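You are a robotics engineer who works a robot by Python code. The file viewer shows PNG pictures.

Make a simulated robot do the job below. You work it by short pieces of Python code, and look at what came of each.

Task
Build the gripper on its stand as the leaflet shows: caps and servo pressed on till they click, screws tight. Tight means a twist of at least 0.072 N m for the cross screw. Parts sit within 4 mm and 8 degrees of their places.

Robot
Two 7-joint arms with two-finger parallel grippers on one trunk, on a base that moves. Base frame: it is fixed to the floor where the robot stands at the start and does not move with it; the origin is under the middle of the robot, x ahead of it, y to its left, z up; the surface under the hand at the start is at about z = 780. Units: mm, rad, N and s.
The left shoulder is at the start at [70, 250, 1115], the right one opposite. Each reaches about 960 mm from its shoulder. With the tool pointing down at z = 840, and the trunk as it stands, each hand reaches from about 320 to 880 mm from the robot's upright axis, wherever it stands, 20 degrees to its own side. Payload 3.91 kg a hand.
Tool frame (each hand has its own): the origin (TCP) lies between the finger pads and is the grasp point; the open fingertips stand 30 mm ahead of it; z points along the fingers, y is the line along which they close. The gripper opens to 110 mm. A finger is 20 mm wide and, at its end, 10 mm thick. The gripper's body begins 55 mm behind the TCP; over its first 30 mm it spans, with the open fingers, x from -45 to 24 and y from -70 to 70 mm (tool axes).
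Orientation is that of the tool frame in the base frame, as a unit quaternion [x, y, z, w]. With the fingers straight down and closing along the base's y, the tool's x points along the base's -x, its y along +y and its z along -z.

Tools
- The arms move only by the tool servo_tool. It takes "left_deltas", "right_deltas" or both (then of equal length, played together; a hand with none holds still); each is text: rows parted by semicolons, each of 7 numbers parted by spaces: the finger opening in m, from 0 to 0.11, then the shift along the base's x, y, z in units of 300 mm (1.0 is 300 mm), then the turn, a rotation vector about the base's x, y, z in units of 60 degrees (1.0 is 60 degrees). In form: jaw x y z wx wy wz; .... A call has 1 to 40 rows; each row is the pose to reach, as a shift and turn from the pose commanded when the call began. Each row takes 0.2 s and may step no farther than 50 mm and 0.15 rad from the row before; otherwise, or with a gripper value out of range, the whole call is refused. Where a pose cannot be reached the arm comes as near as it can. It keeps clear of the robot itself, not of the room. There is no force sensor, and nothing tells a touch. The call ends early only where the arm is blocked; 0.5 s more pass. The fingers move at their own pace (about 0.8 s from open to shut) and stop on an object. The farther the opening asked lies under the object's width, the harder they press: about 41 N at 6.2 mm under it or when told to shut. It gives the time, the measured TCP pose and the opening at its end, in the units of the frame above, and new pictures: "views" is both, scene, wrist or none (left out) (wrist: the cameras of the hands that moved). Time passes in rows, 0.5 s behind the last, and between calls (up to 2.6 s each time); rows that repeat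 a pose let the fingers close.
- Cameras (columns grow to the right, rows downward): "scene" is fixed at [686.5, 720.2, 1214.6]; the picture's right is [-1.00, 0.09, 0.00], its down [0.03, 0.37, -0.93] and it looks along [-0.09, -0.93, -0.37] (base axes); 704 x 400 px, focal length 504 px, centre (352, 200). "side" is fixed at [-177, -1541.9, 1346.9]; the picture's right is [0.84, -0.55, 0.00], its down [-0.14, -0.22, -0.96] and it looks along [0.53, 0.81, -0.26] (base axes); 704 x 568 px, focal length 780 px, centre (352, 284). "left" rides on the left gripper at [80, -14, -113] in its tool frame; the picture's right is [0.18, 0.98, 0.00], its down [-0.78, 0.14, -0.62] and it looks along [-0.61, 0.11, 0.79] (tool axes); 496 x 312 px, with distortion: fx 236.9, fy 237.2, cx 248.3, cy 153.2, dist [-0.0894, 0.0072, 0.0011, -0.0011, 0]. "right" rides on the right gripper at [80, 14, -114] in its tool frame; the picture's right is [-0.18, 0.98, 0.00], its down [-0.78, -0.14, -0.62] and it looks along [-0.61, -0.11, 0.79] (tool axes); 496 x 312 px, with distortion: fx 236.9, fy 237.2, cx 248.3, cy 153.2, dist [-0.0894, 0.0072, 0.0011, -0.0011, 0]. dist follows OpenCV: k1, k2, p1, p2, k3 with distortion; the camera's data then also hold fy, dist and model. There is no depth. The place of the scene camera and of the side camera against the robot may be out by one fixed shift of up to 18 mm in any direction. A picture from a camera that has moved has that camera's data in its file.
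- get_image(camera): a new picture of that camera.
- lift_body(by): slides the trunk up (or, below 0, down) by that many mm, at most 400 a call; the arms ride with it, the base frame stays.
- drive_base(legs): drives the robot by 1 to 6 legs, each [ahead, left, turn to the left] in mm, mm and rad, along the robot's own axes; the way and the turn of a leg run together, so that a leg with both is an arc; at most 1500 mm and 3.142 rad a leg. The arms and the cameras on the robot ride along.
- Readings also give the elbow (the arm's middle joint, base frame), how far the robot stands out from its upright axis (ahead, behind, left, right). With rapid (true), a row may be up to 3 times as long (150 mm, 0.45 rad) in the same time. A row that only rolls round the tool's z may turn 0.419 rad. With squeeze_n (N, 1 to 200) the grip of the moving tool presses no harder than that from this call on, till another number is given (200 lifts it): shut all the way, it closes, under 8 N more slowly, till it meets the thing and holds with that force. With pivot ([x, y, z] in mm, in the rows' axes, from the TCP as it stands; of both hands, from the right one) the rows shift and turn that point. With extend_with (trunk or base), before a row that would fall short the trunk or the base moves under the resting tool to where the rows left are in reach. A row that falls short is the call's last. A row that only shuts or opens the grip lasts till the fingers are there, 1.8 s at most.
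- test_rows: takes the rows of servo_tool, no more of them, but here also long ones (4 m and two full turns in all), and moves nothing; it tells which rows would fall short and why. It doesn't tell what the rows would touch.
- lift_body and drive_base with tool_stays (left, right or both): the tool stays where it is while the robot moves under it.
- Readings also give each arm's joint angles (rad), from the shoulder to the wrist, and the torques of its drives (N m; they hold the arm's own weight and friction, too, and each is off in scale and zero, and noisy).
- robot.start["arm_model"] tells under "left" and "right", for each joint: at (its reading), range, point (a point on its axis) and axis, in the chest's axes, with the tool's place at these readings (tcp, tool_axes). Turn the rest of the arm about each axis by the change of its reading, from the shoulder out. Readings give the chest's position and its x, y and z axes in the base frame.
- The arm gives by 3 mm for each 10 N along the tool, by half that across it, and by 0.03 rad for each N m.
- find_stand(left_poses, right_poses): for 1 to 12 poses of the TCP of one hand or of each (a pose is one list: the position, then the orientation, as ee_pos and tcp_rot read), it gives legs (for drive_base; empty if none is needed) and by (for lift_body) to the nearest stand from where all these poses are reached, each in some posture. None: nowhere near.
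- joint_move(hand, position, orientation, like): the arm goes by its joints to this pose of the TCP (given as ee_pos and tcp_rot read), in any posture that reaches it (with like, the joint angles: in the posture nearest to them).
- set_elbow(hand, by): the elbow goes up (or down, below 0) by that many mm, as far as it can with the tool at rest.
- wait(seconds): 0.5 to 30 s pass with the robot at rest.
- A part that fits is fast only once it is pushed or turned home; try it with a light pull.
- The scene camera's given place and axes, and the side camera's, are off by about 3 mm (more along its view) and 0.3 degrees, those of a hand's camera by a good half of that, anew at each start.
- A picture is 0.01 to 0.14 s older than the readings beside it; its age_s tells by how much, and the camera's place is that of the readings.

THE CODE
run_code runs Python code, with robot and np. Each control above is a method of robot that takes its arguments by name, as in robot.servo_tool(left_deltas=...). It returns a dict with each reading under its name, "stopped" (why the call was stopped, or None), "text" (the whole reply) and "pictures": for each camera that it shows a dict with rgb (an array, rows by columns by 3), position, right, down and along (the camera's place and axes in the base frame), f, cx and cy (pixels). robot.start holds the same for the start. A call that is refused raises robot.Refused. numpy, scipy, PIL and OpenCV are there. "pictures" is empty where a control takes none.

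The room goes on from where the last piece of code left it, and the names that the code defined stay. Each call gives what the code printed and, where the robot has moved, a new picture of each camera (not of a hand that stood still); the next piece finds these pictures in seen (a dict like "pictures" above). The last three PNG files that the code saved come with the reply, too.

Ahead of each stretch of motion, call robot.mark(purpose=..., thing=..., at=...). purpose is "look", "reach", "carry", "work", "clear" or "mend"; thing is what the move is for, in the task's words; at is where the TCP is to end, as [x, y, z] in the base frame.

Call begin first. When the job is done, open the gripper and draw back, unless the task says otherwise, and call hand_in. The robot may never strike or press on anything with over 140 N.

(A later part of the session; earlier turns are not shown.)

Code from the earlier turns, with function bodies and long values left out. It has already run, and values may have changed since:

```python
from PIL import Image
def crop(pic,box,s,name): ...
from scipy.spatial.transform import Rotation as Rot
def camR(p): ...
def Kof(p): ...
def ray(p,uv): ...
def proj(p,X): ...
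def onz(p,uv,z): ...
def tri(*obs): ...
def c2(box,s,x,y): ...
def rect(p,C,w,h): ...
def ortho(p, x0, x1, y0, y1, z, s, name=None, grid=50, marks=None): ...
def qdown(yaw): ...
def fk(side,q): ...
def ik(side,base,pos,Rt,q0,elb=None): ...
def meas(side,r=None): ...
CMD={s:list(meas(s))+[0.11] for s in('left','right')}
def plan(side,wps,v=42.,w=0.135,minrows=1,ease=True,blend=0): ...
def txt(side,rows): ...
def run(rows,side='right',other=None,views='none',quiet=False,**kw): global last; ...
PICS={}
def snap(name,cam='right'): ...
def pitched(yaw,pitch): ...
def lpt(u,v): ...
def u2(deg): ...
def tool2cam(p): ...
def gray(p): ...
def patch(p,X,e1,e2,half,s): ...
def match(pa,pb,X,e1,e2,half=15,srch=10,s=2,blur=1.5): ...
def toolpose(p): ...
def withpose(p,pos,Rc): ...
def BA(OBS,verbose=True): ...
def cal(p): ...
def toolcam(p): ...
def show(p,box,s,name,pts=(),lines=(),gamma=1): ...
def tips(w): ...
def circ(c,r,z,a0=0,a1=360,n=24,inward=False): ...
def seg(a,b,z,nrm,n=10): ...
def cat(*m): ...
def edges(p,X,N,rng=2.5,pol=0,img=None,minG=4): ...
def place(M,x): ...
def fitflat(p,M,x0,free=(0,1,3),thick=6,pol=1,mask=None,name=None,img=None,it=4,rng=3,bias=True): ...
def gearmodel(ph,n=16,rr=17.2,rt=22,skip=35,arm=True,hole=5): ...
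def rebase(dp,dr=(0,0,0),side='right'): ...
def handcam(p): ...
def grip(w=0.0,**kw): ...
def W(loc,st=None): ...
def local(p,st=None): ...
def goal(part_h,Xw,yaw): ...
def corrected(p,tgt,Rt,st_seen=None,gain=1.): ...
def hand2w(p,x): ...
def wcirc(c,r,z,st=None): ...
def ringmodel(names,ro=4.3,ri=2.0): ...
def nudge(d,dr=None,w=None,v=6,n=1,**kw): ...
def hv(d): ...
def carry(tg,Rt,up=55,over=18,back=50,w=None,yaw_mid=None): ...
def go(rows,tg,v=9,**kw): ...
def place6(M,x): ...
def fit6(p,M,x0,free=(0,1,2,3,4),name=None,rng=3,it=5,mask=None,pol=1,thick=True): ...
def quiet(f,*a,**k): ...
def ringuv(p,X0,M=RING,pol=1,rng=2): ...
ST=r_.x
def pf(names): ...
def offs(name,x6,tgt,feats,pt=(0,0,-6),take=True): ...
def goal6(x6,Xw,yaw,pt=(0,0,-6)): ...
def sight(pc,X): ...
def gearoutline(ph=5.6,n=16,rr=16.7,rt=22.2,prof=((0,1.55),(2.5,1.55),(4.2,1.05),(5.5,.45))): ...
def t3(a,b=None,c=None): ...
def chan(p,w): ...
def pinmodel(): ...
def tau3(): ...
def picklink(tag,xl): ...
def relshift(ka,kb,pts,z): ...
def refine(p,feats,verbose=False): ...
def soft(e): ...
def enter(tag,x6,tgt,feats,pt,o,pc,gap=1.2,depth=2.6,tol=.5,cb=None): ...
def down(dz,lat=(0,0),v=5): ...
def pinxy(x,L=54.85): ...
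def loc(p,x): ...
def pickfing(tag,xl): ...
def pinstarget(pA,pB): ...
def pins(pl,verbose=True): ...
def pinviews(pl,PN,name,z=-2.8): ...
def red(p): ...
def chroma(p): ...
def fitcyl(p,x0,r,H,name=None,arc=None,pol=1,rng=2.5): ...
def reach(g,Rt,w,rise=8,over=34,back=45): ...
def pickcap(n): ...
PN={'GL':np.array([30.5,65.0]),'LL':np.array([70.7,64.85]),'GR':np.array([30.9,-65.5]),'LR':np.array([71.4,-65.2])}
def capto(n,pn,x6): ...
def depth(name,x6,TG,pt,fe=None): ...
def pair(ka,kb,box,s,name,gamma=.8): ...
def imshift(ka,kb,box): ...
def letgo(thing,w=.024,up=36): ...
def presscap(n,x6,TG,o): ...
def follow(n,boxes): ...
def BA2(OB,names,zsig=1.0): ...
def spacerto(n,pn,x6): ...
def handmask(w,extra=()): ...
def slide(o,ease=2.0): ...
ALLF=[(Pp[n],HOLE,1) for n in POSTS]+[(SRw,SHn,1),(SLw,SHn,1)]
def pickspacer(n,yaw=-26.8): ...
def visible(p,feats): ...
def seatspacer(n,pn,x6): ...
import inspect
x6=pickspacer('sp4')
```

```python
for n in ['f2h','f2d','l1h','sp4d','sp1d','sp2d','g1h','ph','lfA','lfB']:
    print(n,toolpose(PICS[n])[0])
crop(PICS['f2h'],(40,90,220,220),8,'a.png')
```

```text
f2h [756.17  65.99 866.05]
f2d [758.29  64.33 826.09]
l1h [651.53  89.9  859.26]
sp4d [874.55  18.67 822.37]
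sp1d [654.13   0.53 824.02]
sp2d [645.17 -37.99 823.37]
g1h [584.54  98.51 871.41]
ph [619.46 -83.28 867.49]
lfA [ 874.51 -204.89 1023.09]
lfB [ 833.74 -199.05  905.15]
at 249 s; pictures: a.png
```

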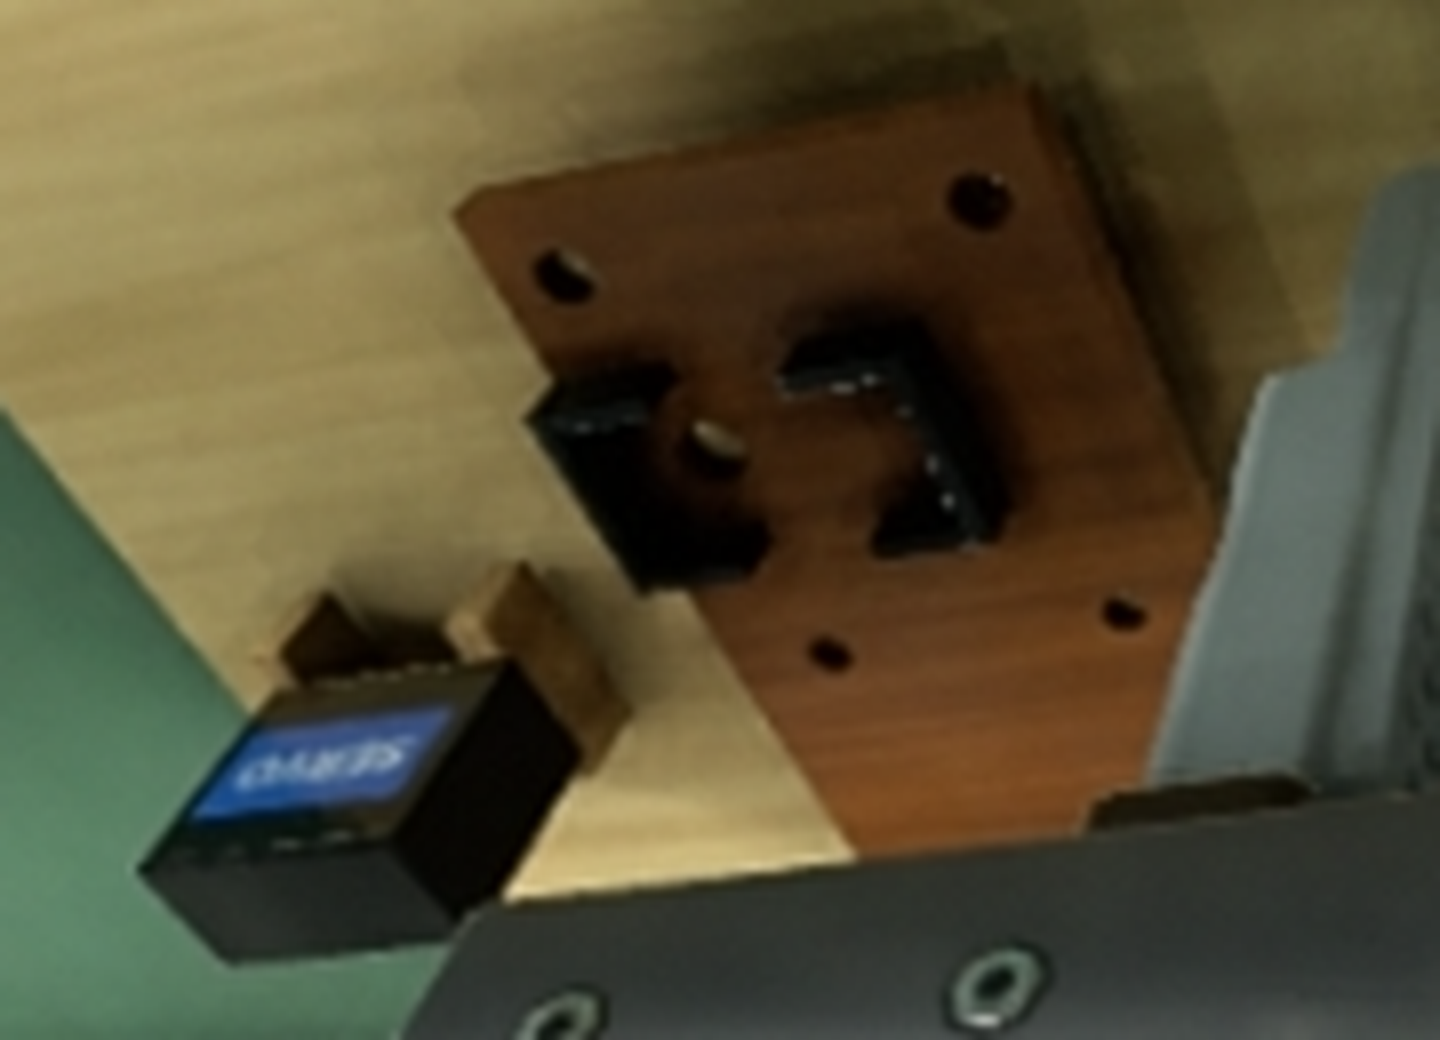

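```python
pa=cal(PICS['f2h']);pb=cal(PICS['sp4d'])
A=lambda x,y:c2((40,90),8,x,y);B=lambda x,y:c2((0,0),5,x,y)
for nm,a,b in [('GR',(830,654),(329,526)),('GL',(1123,613),(549,387)),('shaft',(716,448),(127,305)),('brk L far out',(980,548),(350,290)),('brk R far out',(643,593),(108,474))]:
    print(nm,tri((pa,A(*a)),(pb,B(*b))))
for z in(798,800,802):
    h=np.array([onz(pb,B(*b),z) for b in[(329,526),(549,387),(546,751),(762,649)]])
    print(z,h[:,:2].round(1).tolist(),[np.linalg.norm(h[i]-h[j]).round(2) for i,j in[(0,1),(2,3),(0,2),(1,3)]])
ortho(pb,720,870,-130,30,800,7,'b.png',grid=10);ortho(pa,720,870,-130,30,800,7,'a.png',grid=10)
```

```text
GR (array([789.31, -64.58, 804.41]), [0.18, 0.28])
GL (array([797.81, -25.57, 804.31]), [0.18, 0.3])
shaft (array([757.57, -57.24, 804.12]), [0.55, 0.87])
brk L far out (array([777.55, -29.4 , 811.83]), [0.75, 1.28])
brk R far out (array([767.87, -73.15, 811.99]), [0.34, 0.54])
798 [[788.3, -71.2], [797.2, -30.2], [829.3, -80.3], [838.4, -39.1]] [np.float64(41.99), np.float64(42.16), np.float64(42.01), np.float64(42.15)]
800 [[788.6, -69.2], [797.4, -28.8], [829.0, -78.2], [838.0, -37.6]] [np.float64(41.38), np.float64(41.56), np.float64(41.4), np.float64(41.54)]
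802 [[788.9, -67.2], [797.6, -27.4], [828.8, -76.1], [837.6, -36.1]] [np.float64(40.77), np.float64(40.95), np.float64(40.79), np.float64(40.93)]
at 249 s; pictures: b.png, a.png
```

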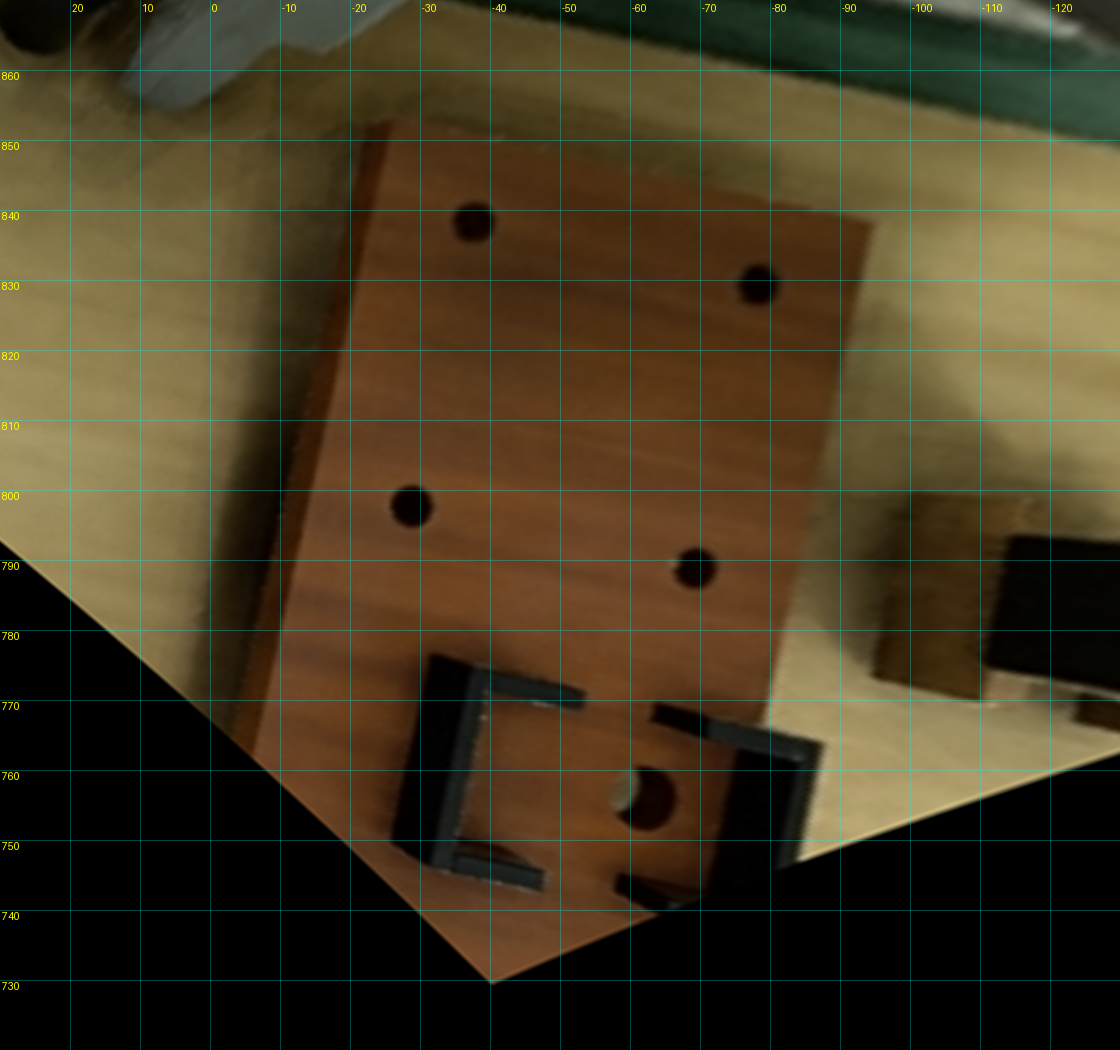

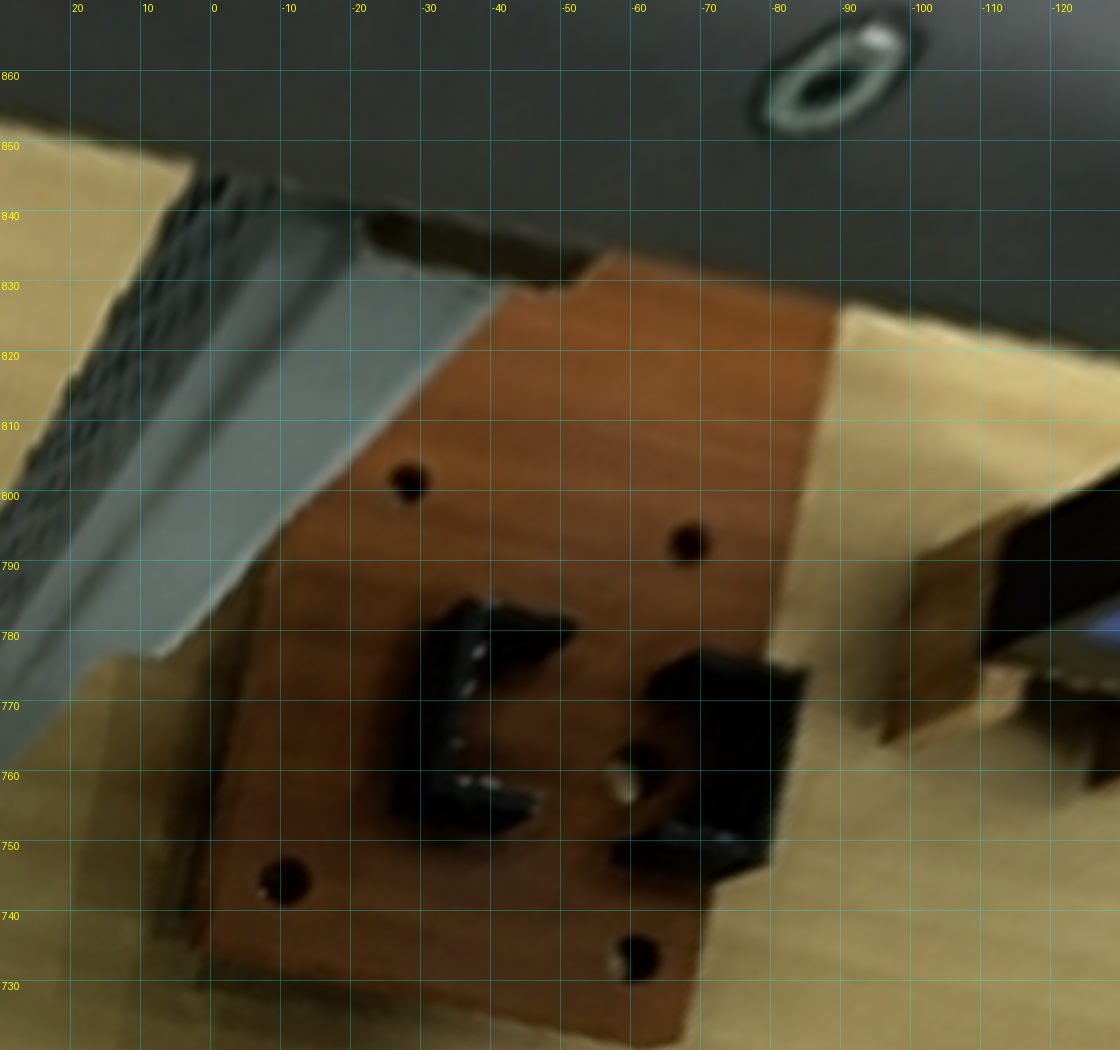

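```python
PH=cat(*[circ(c,2.85,0,inward=True) for c in[(0,20),(0,-20),(40,20),(40,-20)]])
x=fit6(pb,PH,[793.55,-45.07,804.4,-12.3,0,0],free=(0,1,2,3),name='c.png',thick=False)
PL0=x.copy()
def lpic(p,x):
    R=Rot.from_euler('ZYX',x[3:6],degrees=True);return withpose(p,R.inv().apply(p['position']-x[:3]),R.inv()*Rot.from_matrix(camR(p).T))
lb=lpic(pb,PL0);la=lpic(pa,PL0)
i1=ortho(lb,-80,65,-50,50,0,7,grid=10);i2=ortho(la,-80,65,-50,50,0,7,grid=10)
im=Image.new('RGB',(i1.width*2,i1.height));im.paste(i1,(0,0));im.paste(i2,(i1.width,0));im.save('a.png')
g=dict(lb);g['rgb']=(255*(lb['rgb']/255.)**.55).astype(np.uint8)
ortho(g,-55,-10,-45,20,7.6,16,'b.png',grid=5)
```

```text
fit6 [793.77 -44.86 804.98 -12.4    0.     0.  ] n 96 rms 0.13 bias 0.09
at 249 s; pictures: c.png, a.png, b.png
```

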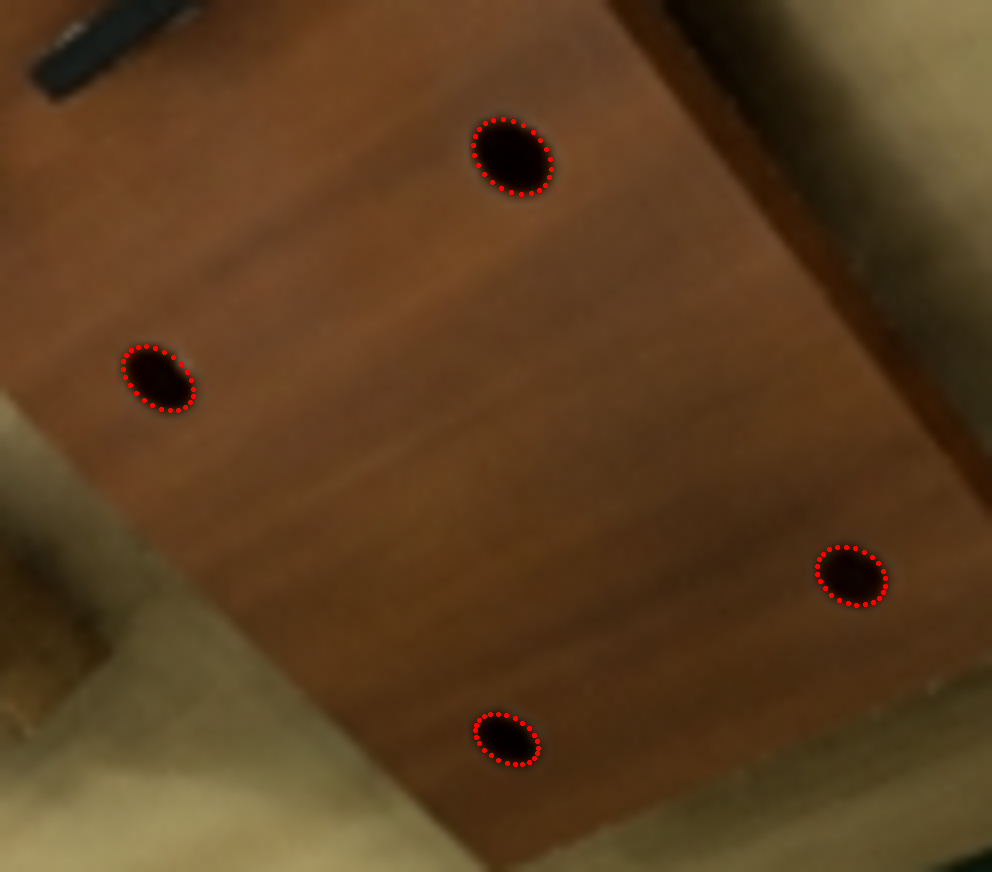

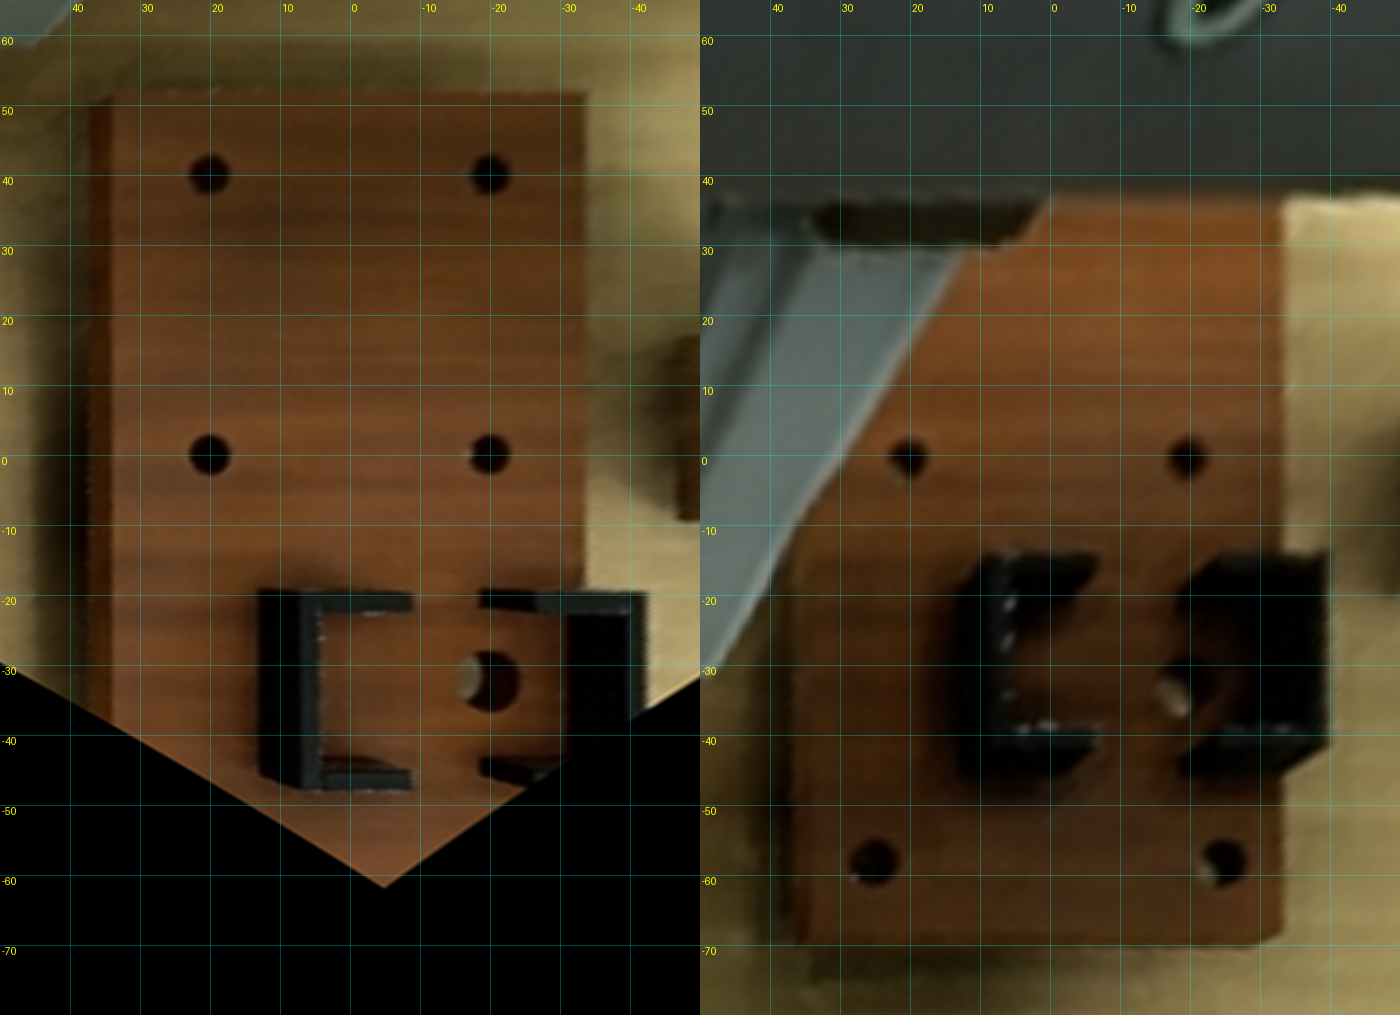

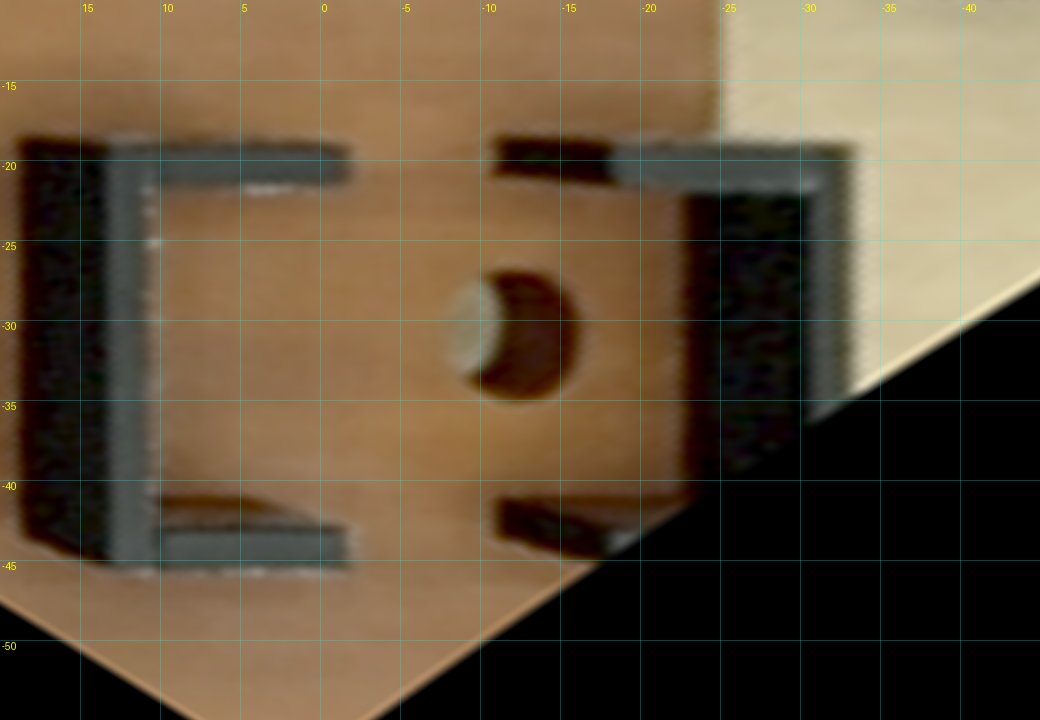

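```python
print('cam local',lb['position'],la['position'])
crop(PICS['f2h'],(45,150,135,220),12,'a.png')
g=dict(PICS['sp4d']);g['rgb']=(255*(g['rgb']/255.)**.6).astype(np.uint8);crop(g,(0,95,80,195),10,'b.png')
g=dict(PICS['f2d']);g['rgb']=(255*(g['rgb']/255.)**.6).astype(np.uint8);crop(g,(0,100,150,250),7,'c.png')
```

```text
cam local [ -8.38 112.74 131.3 ] [-140.5   113.56  174.8 ]
at 249 s; pictures: a.png, b.png, c.png
```

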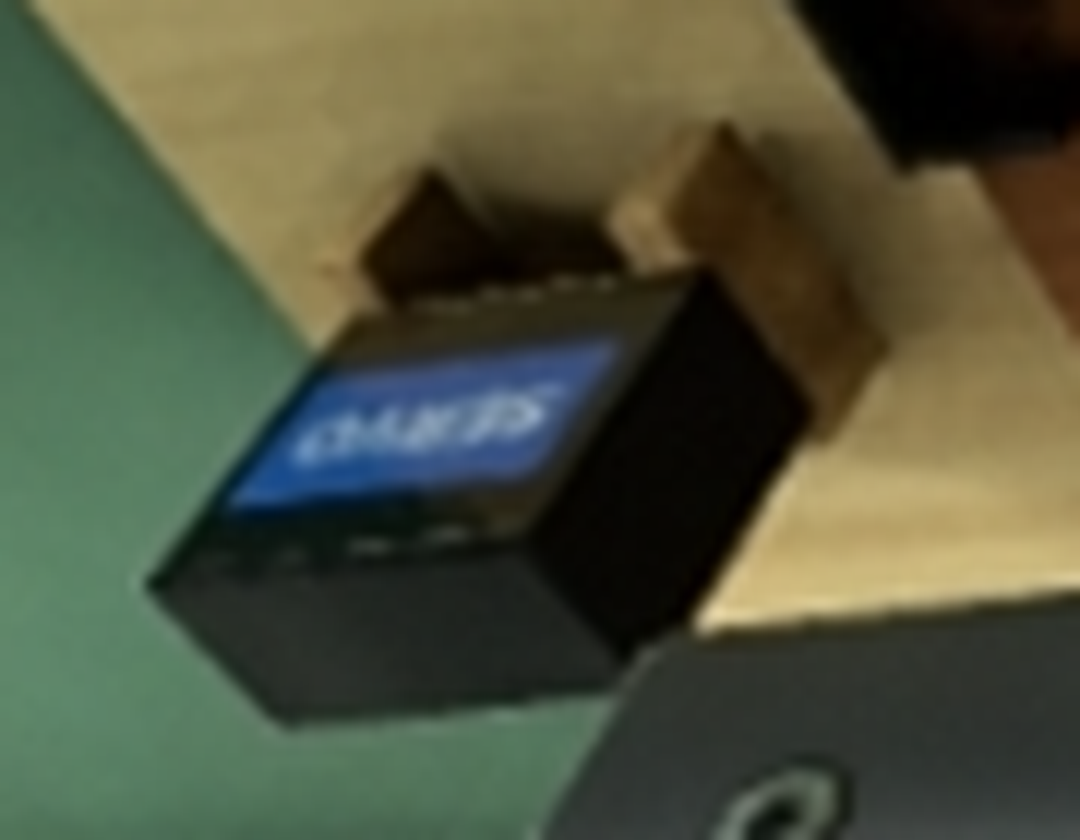

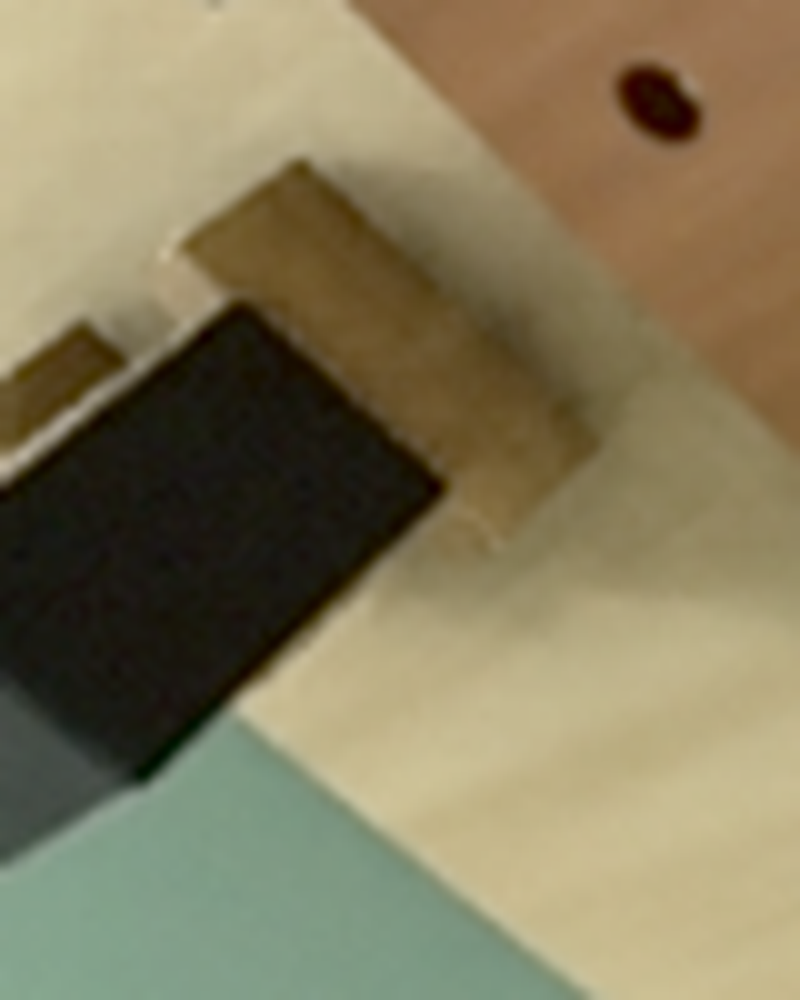

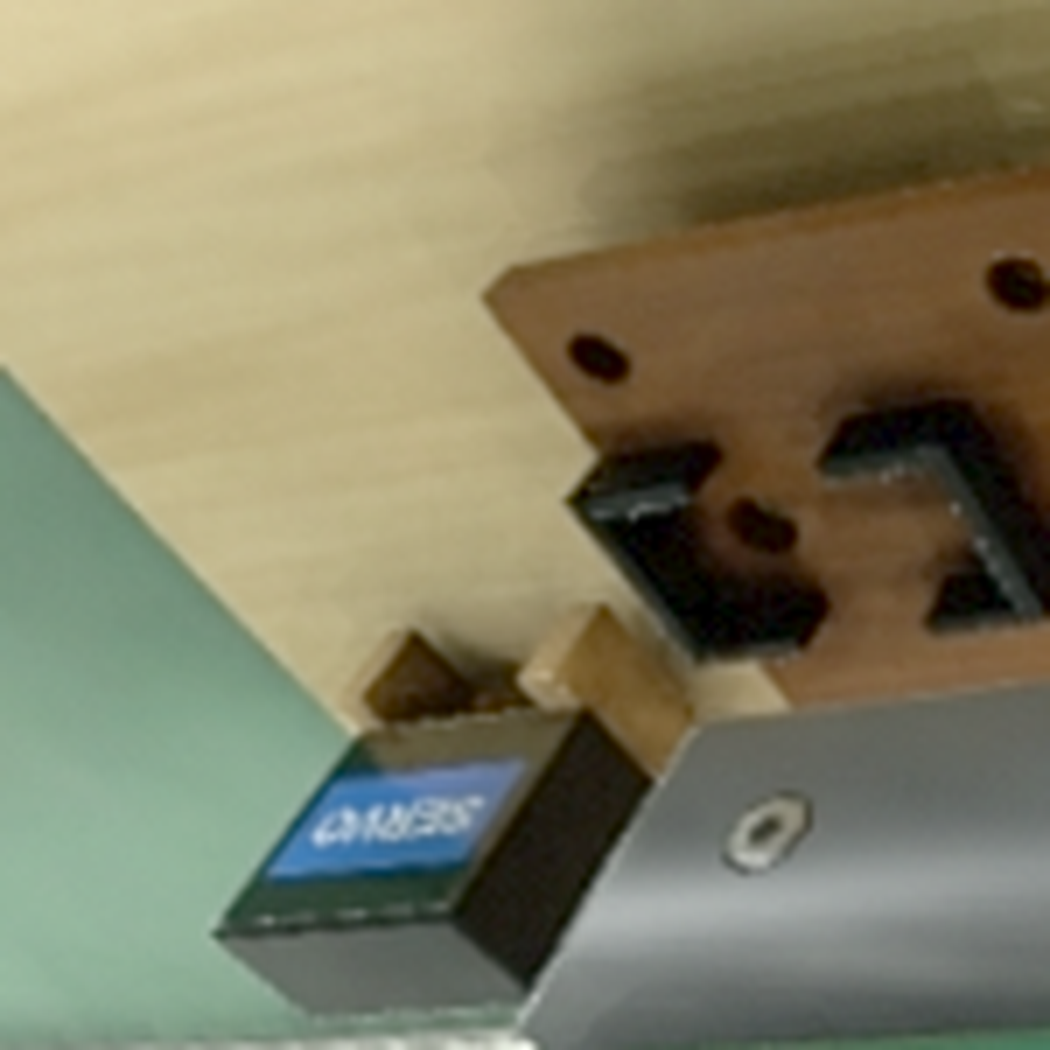

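```python
pc_=cal(PICS['f2d'])
A=lambda x,y:c2((45,150),12,x,y);B=lambda x,y:c2((0,95),10,x,y);C=lambda x,y:c2((0,100),7,x,y)
SV={}
for nm,obs in {'bot near L':[(pa,A(707,268)),(pb,B(243,300)),(pc_,C(587,708))],'bot far L':[(pa,A(813,411)),(pb,B(447,487)),(pc_,C(653,781))],'top far L':[(pa,A(622,668)),(pb,B(140,785)),(pc_,C(527,992))],
 'top near L':[(pa,A(522,545)),(pc_,C(452,915))],'top near R':[(pa,A(142,585)),(pc_,C(213,935))],'rest near':[(pa,A(727,120)),(pb,B(303,158)),(pc_,C(602,603))]}.items():
    X,e=tri(*obs);SV[nm]=X;print(nm,X,e,'plate-local',Rot.from_euler('z',PL0[3],degrees=True).inv().apply(X-PL0[:3]))
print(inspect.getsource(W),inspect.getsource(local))
p=PICS['sp2_f'];pc,t,R=refine(p,visible(p,ALLF),True);print(t)
ortho(local(pc),-110,140,-125,125,-32,4.4,'a.png',grid=20)
print([ (f[0],) for f in ALLF],PN)
```

```text
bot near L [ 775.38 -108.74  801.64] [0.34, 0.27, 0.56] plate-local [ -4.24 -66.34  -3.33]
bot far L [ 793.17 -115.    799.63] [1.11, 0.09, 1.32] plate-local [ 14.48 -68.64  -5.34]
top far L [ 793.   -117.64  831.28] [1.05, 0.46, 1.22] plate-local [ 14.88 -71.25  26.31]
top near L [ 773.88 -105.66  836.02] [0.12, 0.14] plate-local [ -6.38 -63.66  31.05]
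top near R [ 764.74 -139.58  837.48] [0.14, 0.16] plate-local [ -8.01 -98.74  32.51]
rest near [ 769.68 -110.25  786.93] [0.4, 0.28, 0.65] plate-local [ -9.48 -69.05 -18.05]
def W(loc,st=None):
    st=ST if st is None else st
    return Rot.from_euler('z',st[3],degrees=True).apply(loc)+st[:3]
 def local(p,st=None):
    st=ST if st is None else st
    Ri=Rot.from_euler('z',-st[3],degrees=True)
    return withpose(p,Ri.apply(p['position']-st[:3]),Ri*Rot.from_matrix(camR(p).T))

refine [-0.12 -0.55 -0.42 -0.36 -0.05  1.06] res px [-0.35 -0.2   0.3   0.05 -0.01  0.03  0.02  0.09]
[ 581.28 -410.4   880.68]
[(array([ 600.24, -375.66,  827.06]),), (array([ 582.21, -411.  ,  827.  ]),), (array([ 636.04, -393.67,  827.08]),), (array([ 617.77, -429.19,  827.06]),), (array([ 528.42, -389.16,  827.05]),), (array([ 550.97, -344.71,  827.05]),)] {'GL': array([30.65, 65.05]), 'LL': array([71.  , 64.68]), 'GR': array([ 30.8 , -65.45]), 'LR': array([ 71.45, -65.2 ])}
at 249 s; pictures: a.png
```

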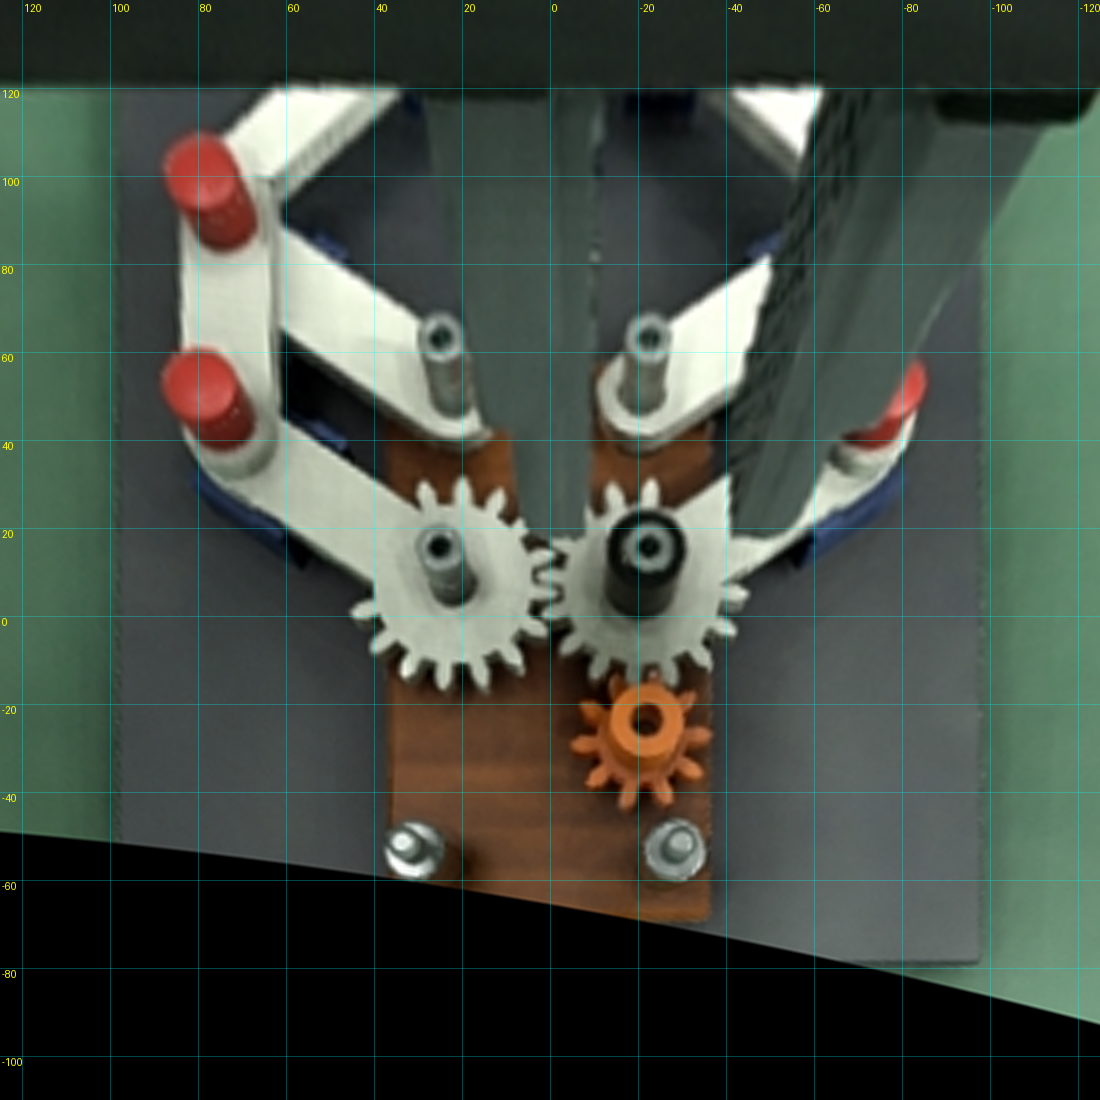

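```python
g=W([-7,-.6,21],PL0[:4])+[1.0,.2,-.3];Rt=qdown(-12.4+.1)
robot.mark(purpose='reach',thing='top plate',at=g.tolist())
c=CMD['right'][0];d=g-c;d[2]=0;d/=np.linalg.norm(d)
a=c+35*d+[0,0,12];b=g-32*d;b[2]=895
rows=plan('right',[(a,None,.04),(b,Rt,.08),(g+[0,0,52],Rt,.08)],blend=.6)
sv=list(CMD['right']);CMD['right']=list(rows[-1]);r2=plan('right',[(g,None,None)],v=14);CMD['right']=sv
run(rows+r2)
p=snap('tpd');z1=toolpose(p)[0][2]
PH6=cat(PH,circ((-58,25),3.3,0,inward=True),circ((-58,-25),3.3,0,inward=True),circ((-32.5,-20),4.3,0,inward=True))
x=fit6(handcam(p),PH6,[7,.6,805-z1,0,0,0],free=(0,1,2,3),name='a.png',thick=False,rng=4)
```

```text
t=253.3 right at [786.4 -44.1 825.6] err [-1.41 -0.36 -0.08] rot err(mrad) [-0.4 -4.  -3.8] w 79.3 q [ 1.3   0.86 -1.44  1.78 -1.76  1.52 -1.66] tau [21.97  3.2   9.39  1.59 -0.09 -0.11 -0.03]
fit6 [  6.87   0.46 -19.84   0.13   0.     0.  ] n 168 rms 0.32 bias -0.02
at 253 s; pictures: scene, right, side, a.png
```

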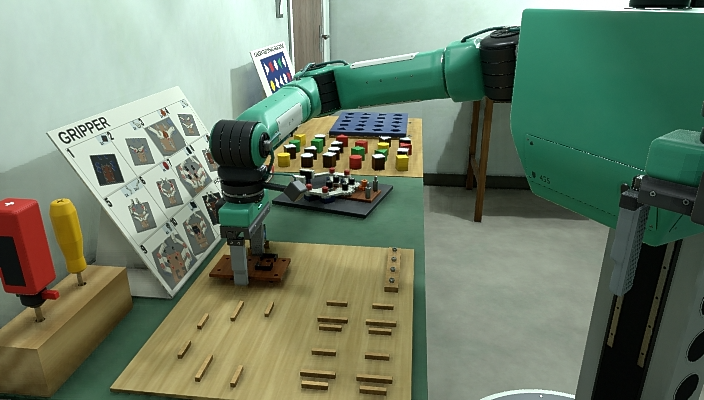

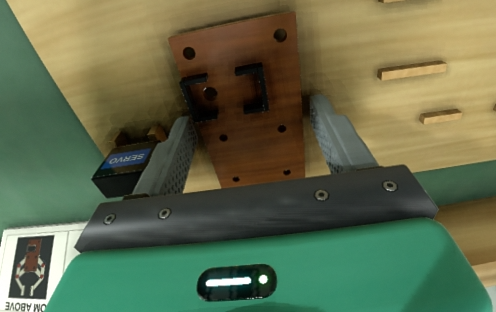

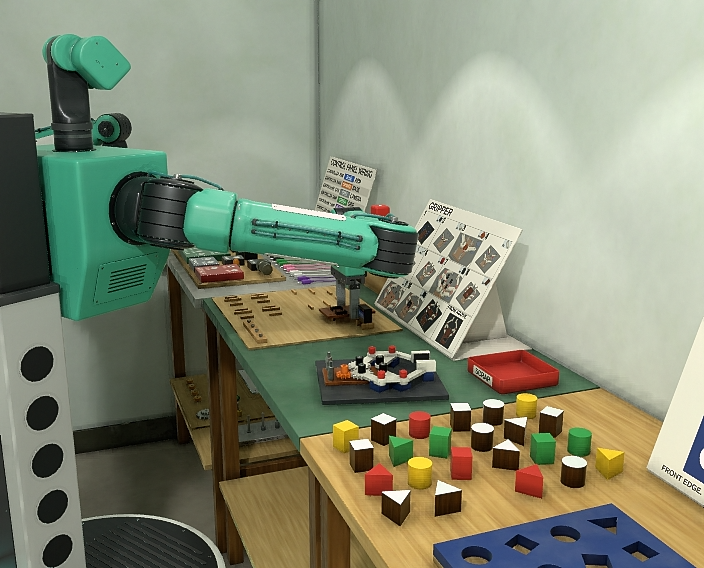

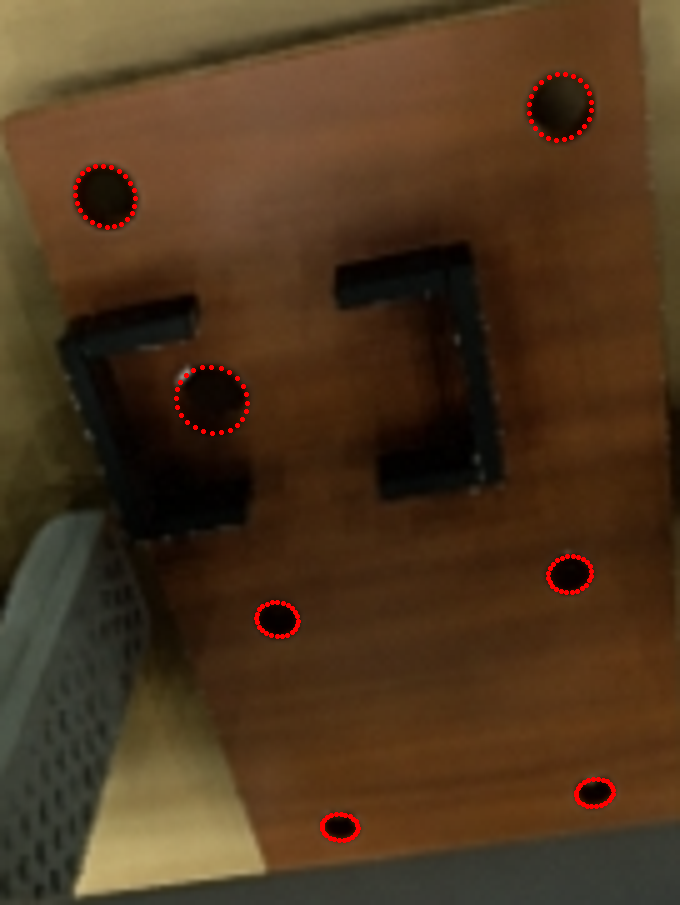

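```python
grip(0.0,squeeze_n=35)
p=snap('tpc');x6=fit6(handcam(p),PH6,x,free=(0,1,2,3),thick=False)
TG=W([0,0,6]);tg,Rt=goal6(x6,TG+[0,0,17],ST[3]+.1,pt=(0,0,0));tg=tg+[1.3,.6,0]
robot.mark(purpose='carry',thing='top plate',at=(tg-[0,0,17]).tolist())
c=CMD['right'][0];d=tg-c;d[2]=0;d/=np.linalg.norm(d)
a=c+30*d;a[2]=896;b=tg-50*d;b[2]=896
rows=plan('right',[(c+[0,0,50],None,0),(a,None,0),(b,Rt,0),(tg+[0,0,14],Rt,0)],blend=.55,v=38)
print([(np.round(r[0]).tolist()) for r in rows])
go(rows,tg,v=6)
p=snap('tps');x6b=fit6(handcam(p),PH6,x6,free=(0,1,2,3,4),name='a.png',thick=False)
crop(p,(130,0,370,190),6,'b.png')
```

```text
t=254.2 right at [786.8 -42.8 824.8] err [-1.01  0.94 -0.88] rot err(mrad) [-2.   0.2 -3.8] w 66.9 q [ 1.3   0.86 -1.44  1.78 -1.76  1.53 -1.66] tau [22.78  2.5   9.56  1.04 -0.03  0.07 -0.03]
fit6 [  6.13   0.59 -19.62   0.2    0.     0.  ] n 168 rms 0.30 bias -0.07
[[788.0, -44.0, 846.0], [784.0, -51.0, 878.0], [769.0, -76.0, 894.0], [751.0, -107.0, 896.0], [733.0, -139.0, 896.0], [714.0, -170.0, 896.0], [696.0, -202.0, 896.0], [678.0, -234.0, 896.0], [659.0, -265.0, 896.0], [641.0, -297.0, 896.0], [623.0, -329.0, 896.0], [605.0, -360.0, 892.0], [592.0, -381.0, 886.0], [587.0, -390.0, 884.0]]
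t=257.9 right at [ 585.8 -391.6  870. ] err [-1.02 -1.17  0.33] rot err(mrad) [ 0.5  1.9 -3.2] w 66.9 q [ 1.26  2.   -1.52  2.34 -1.65  1.31 -1.96] tau [-0.05  6.69  7.3   0.37 -0.06 -0.02 -0.08]
fit6 [  6.     0.62 -19.22   0.15   0.59   0.  ] n 159 rms 0.39 bias 0.03
at 258 s; pictures: scene, right, side, a.png, b.png
```

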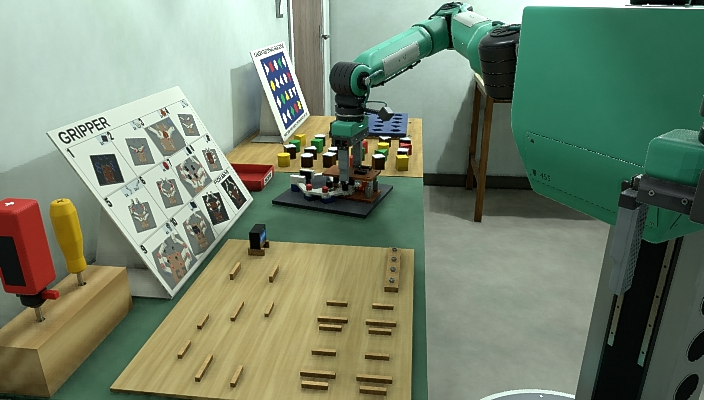

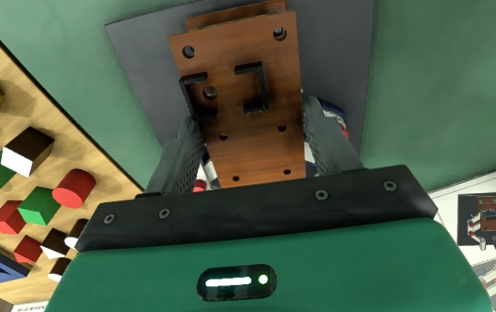

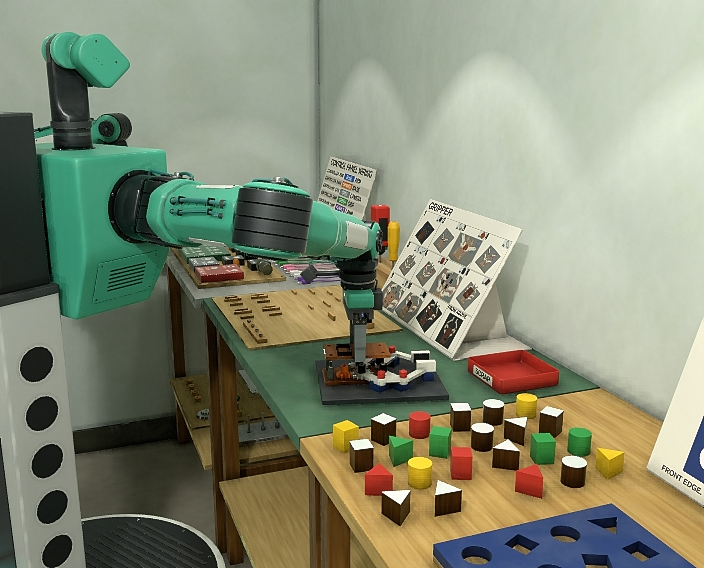

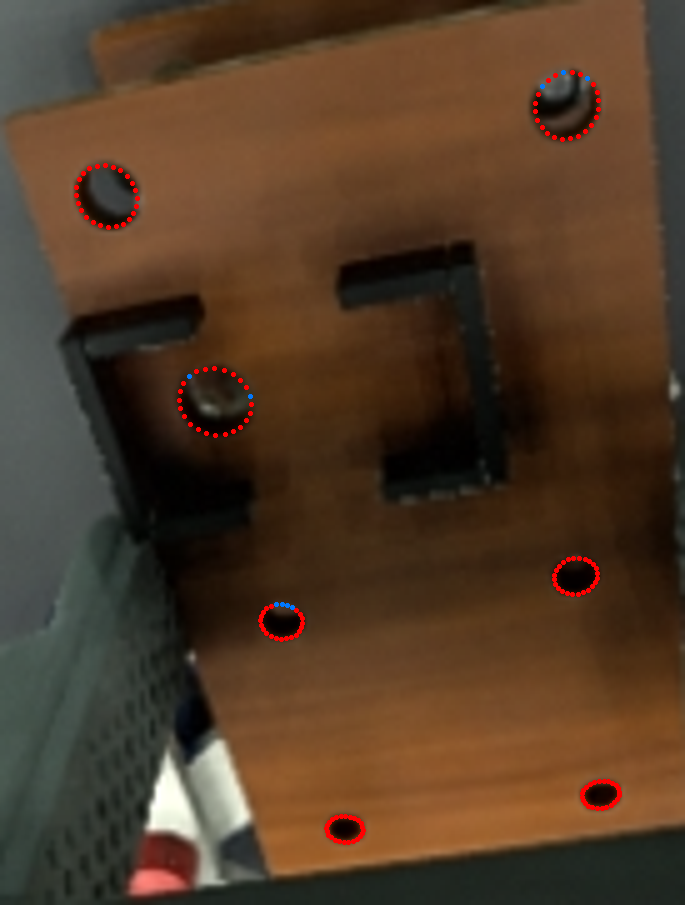

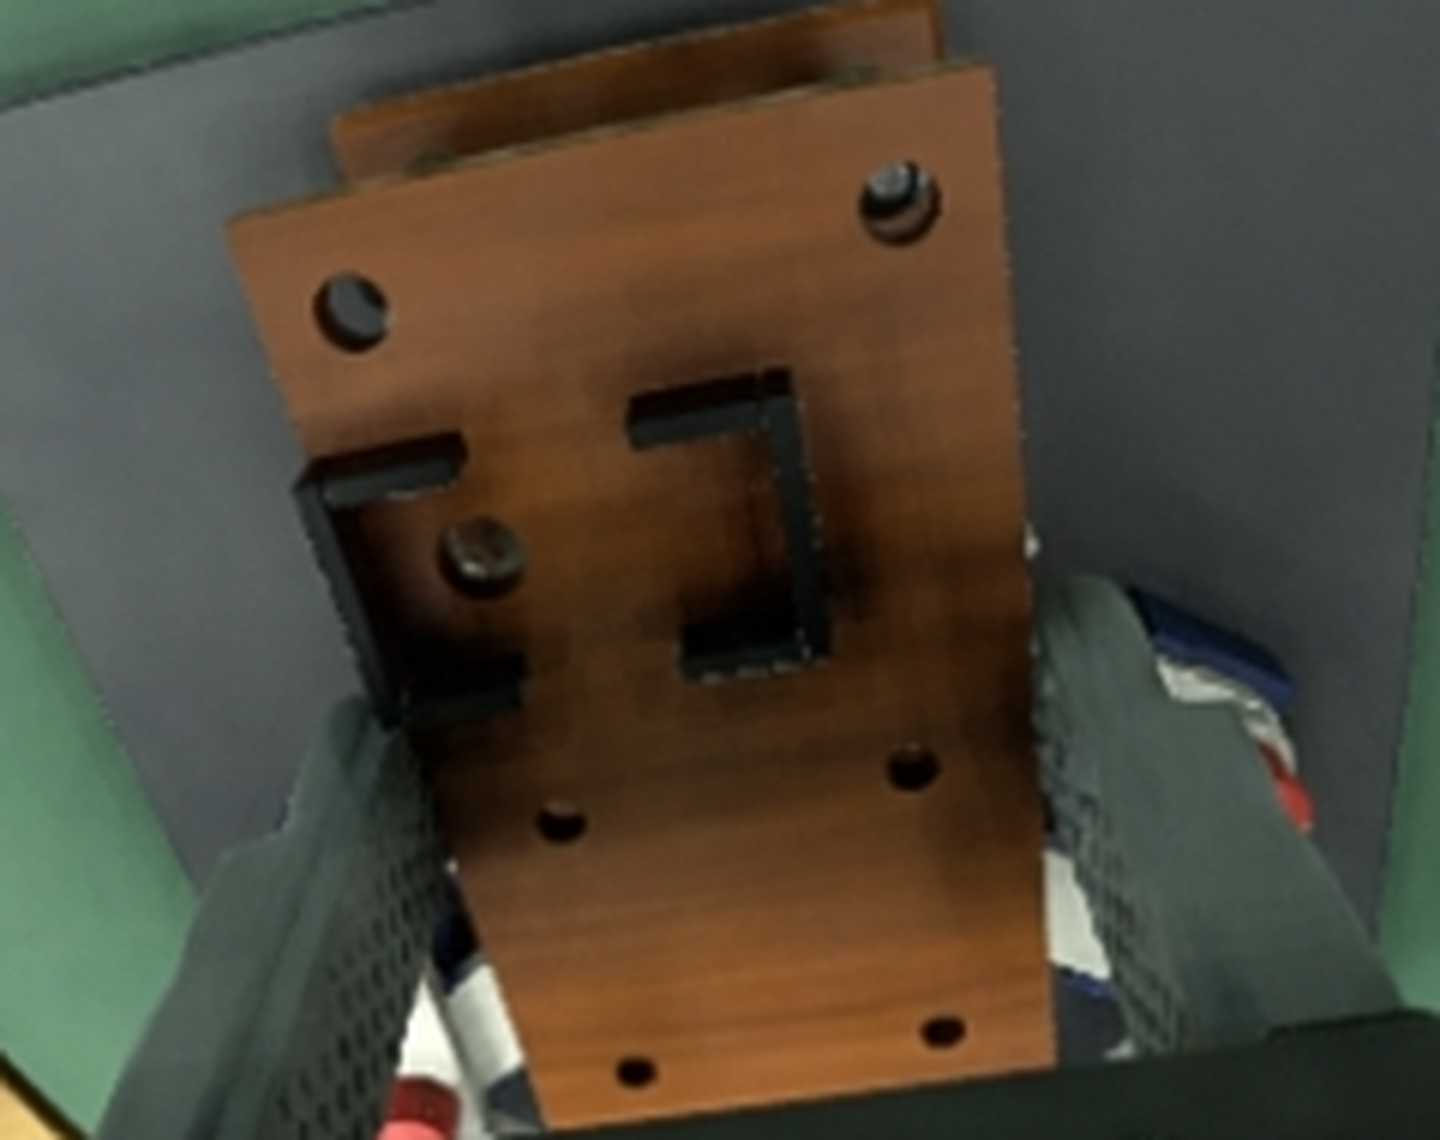

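```python
HM=handmask(27)
refs=[]
for n in ['p1','p3','p4','sp2_f','sp1_f','sR1','sR7','sL8']:
    p=PICS[n];fe=visible(p,ALLF)
    pc,t,R=refine(p,fe,True);print(n,len(fe),t);refs.append((n,local(pc)))
ims=[ortho(l,-100,20,-115,115,-32,3,grid=20) for n,l in refs]
im=Image.new('RGB',(ims[0].width*2,ims[0].height*4))
for i,a in enumerate(ims):im.paste(a,(a.width*(i%2),a.height*(i//2)))
im.save('a.png')
ortho(local(cal(PICS['tps'])),-100,60,-115,115,-32,6,'b.png',grid=20)
```

```text
refine [-0.28  0.43  0.41 -0.57 -0.31  1.35] res px [ 0.13  0.3   0.04 -0.01 -0.14 -0.21]
p1 3 [ 551.87 -397.29  858.83]
refine [-0.76 -0.5   0.8   0.53  0.17 -0.4 ] res px [ 0.04 -0.09 -0.31 -0.07  0.17  0.15]
p3 3 [ 553.58 -397.11  843.62]
refine [-0.29  0.53  1.03 -0.09  0.04  1.69] res px [ 0.11  0.    0.05  0.04 -0.2   0.15  0.06 -0.2 ]
p4 4 [ 553.36 -395.79  884.33]
refine [-0.13 -0.62 -0.71 -0.44 -0.07  0.52] res px [-0.19 -0.08  0.04 -0.19  0.09  0.2   0.02  0.08]
sp2_f 4 [ 581.27 -410.47  880.39]
refine [-0.24  0.01  0.46 -0.06 -0.25 -0.47] res px [-0.32 -0.08 -0.   -0.03  0.14  0.17 -0.   -0.05  0.08  0.03]
sp1_f 5 [ 599.15 -375.77  881.96]
refine [-0.55 -0.48 -0.05 -0.15  0.06 -0.55] res px [ 0.    0.07 -0.06  0.06  0.03 -0.02 -0.   -0.09]
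sR1 4 [ 585.27 -440.49  880.72]
refine [-0.25 -0.56 -0.18 -0.17 -0.14 -0.09] res px [-0.13  0.17 -0.05  0.03  0.03 -0.01  0.13 -0.05  0.02 -0.12]
sR7 5 [ 586.51 -440.9   877.87]
refine [ 0.51  0.35 -0.05 -0.85 -0.31  2.09] res px [-0.37 -0.14  0.08  0.09  0.1   0.19  0.06 -0.11]
sL8 4 [ 621.76 -364.21  835.93]
at 258 s; pictures: a.png, b.png
```

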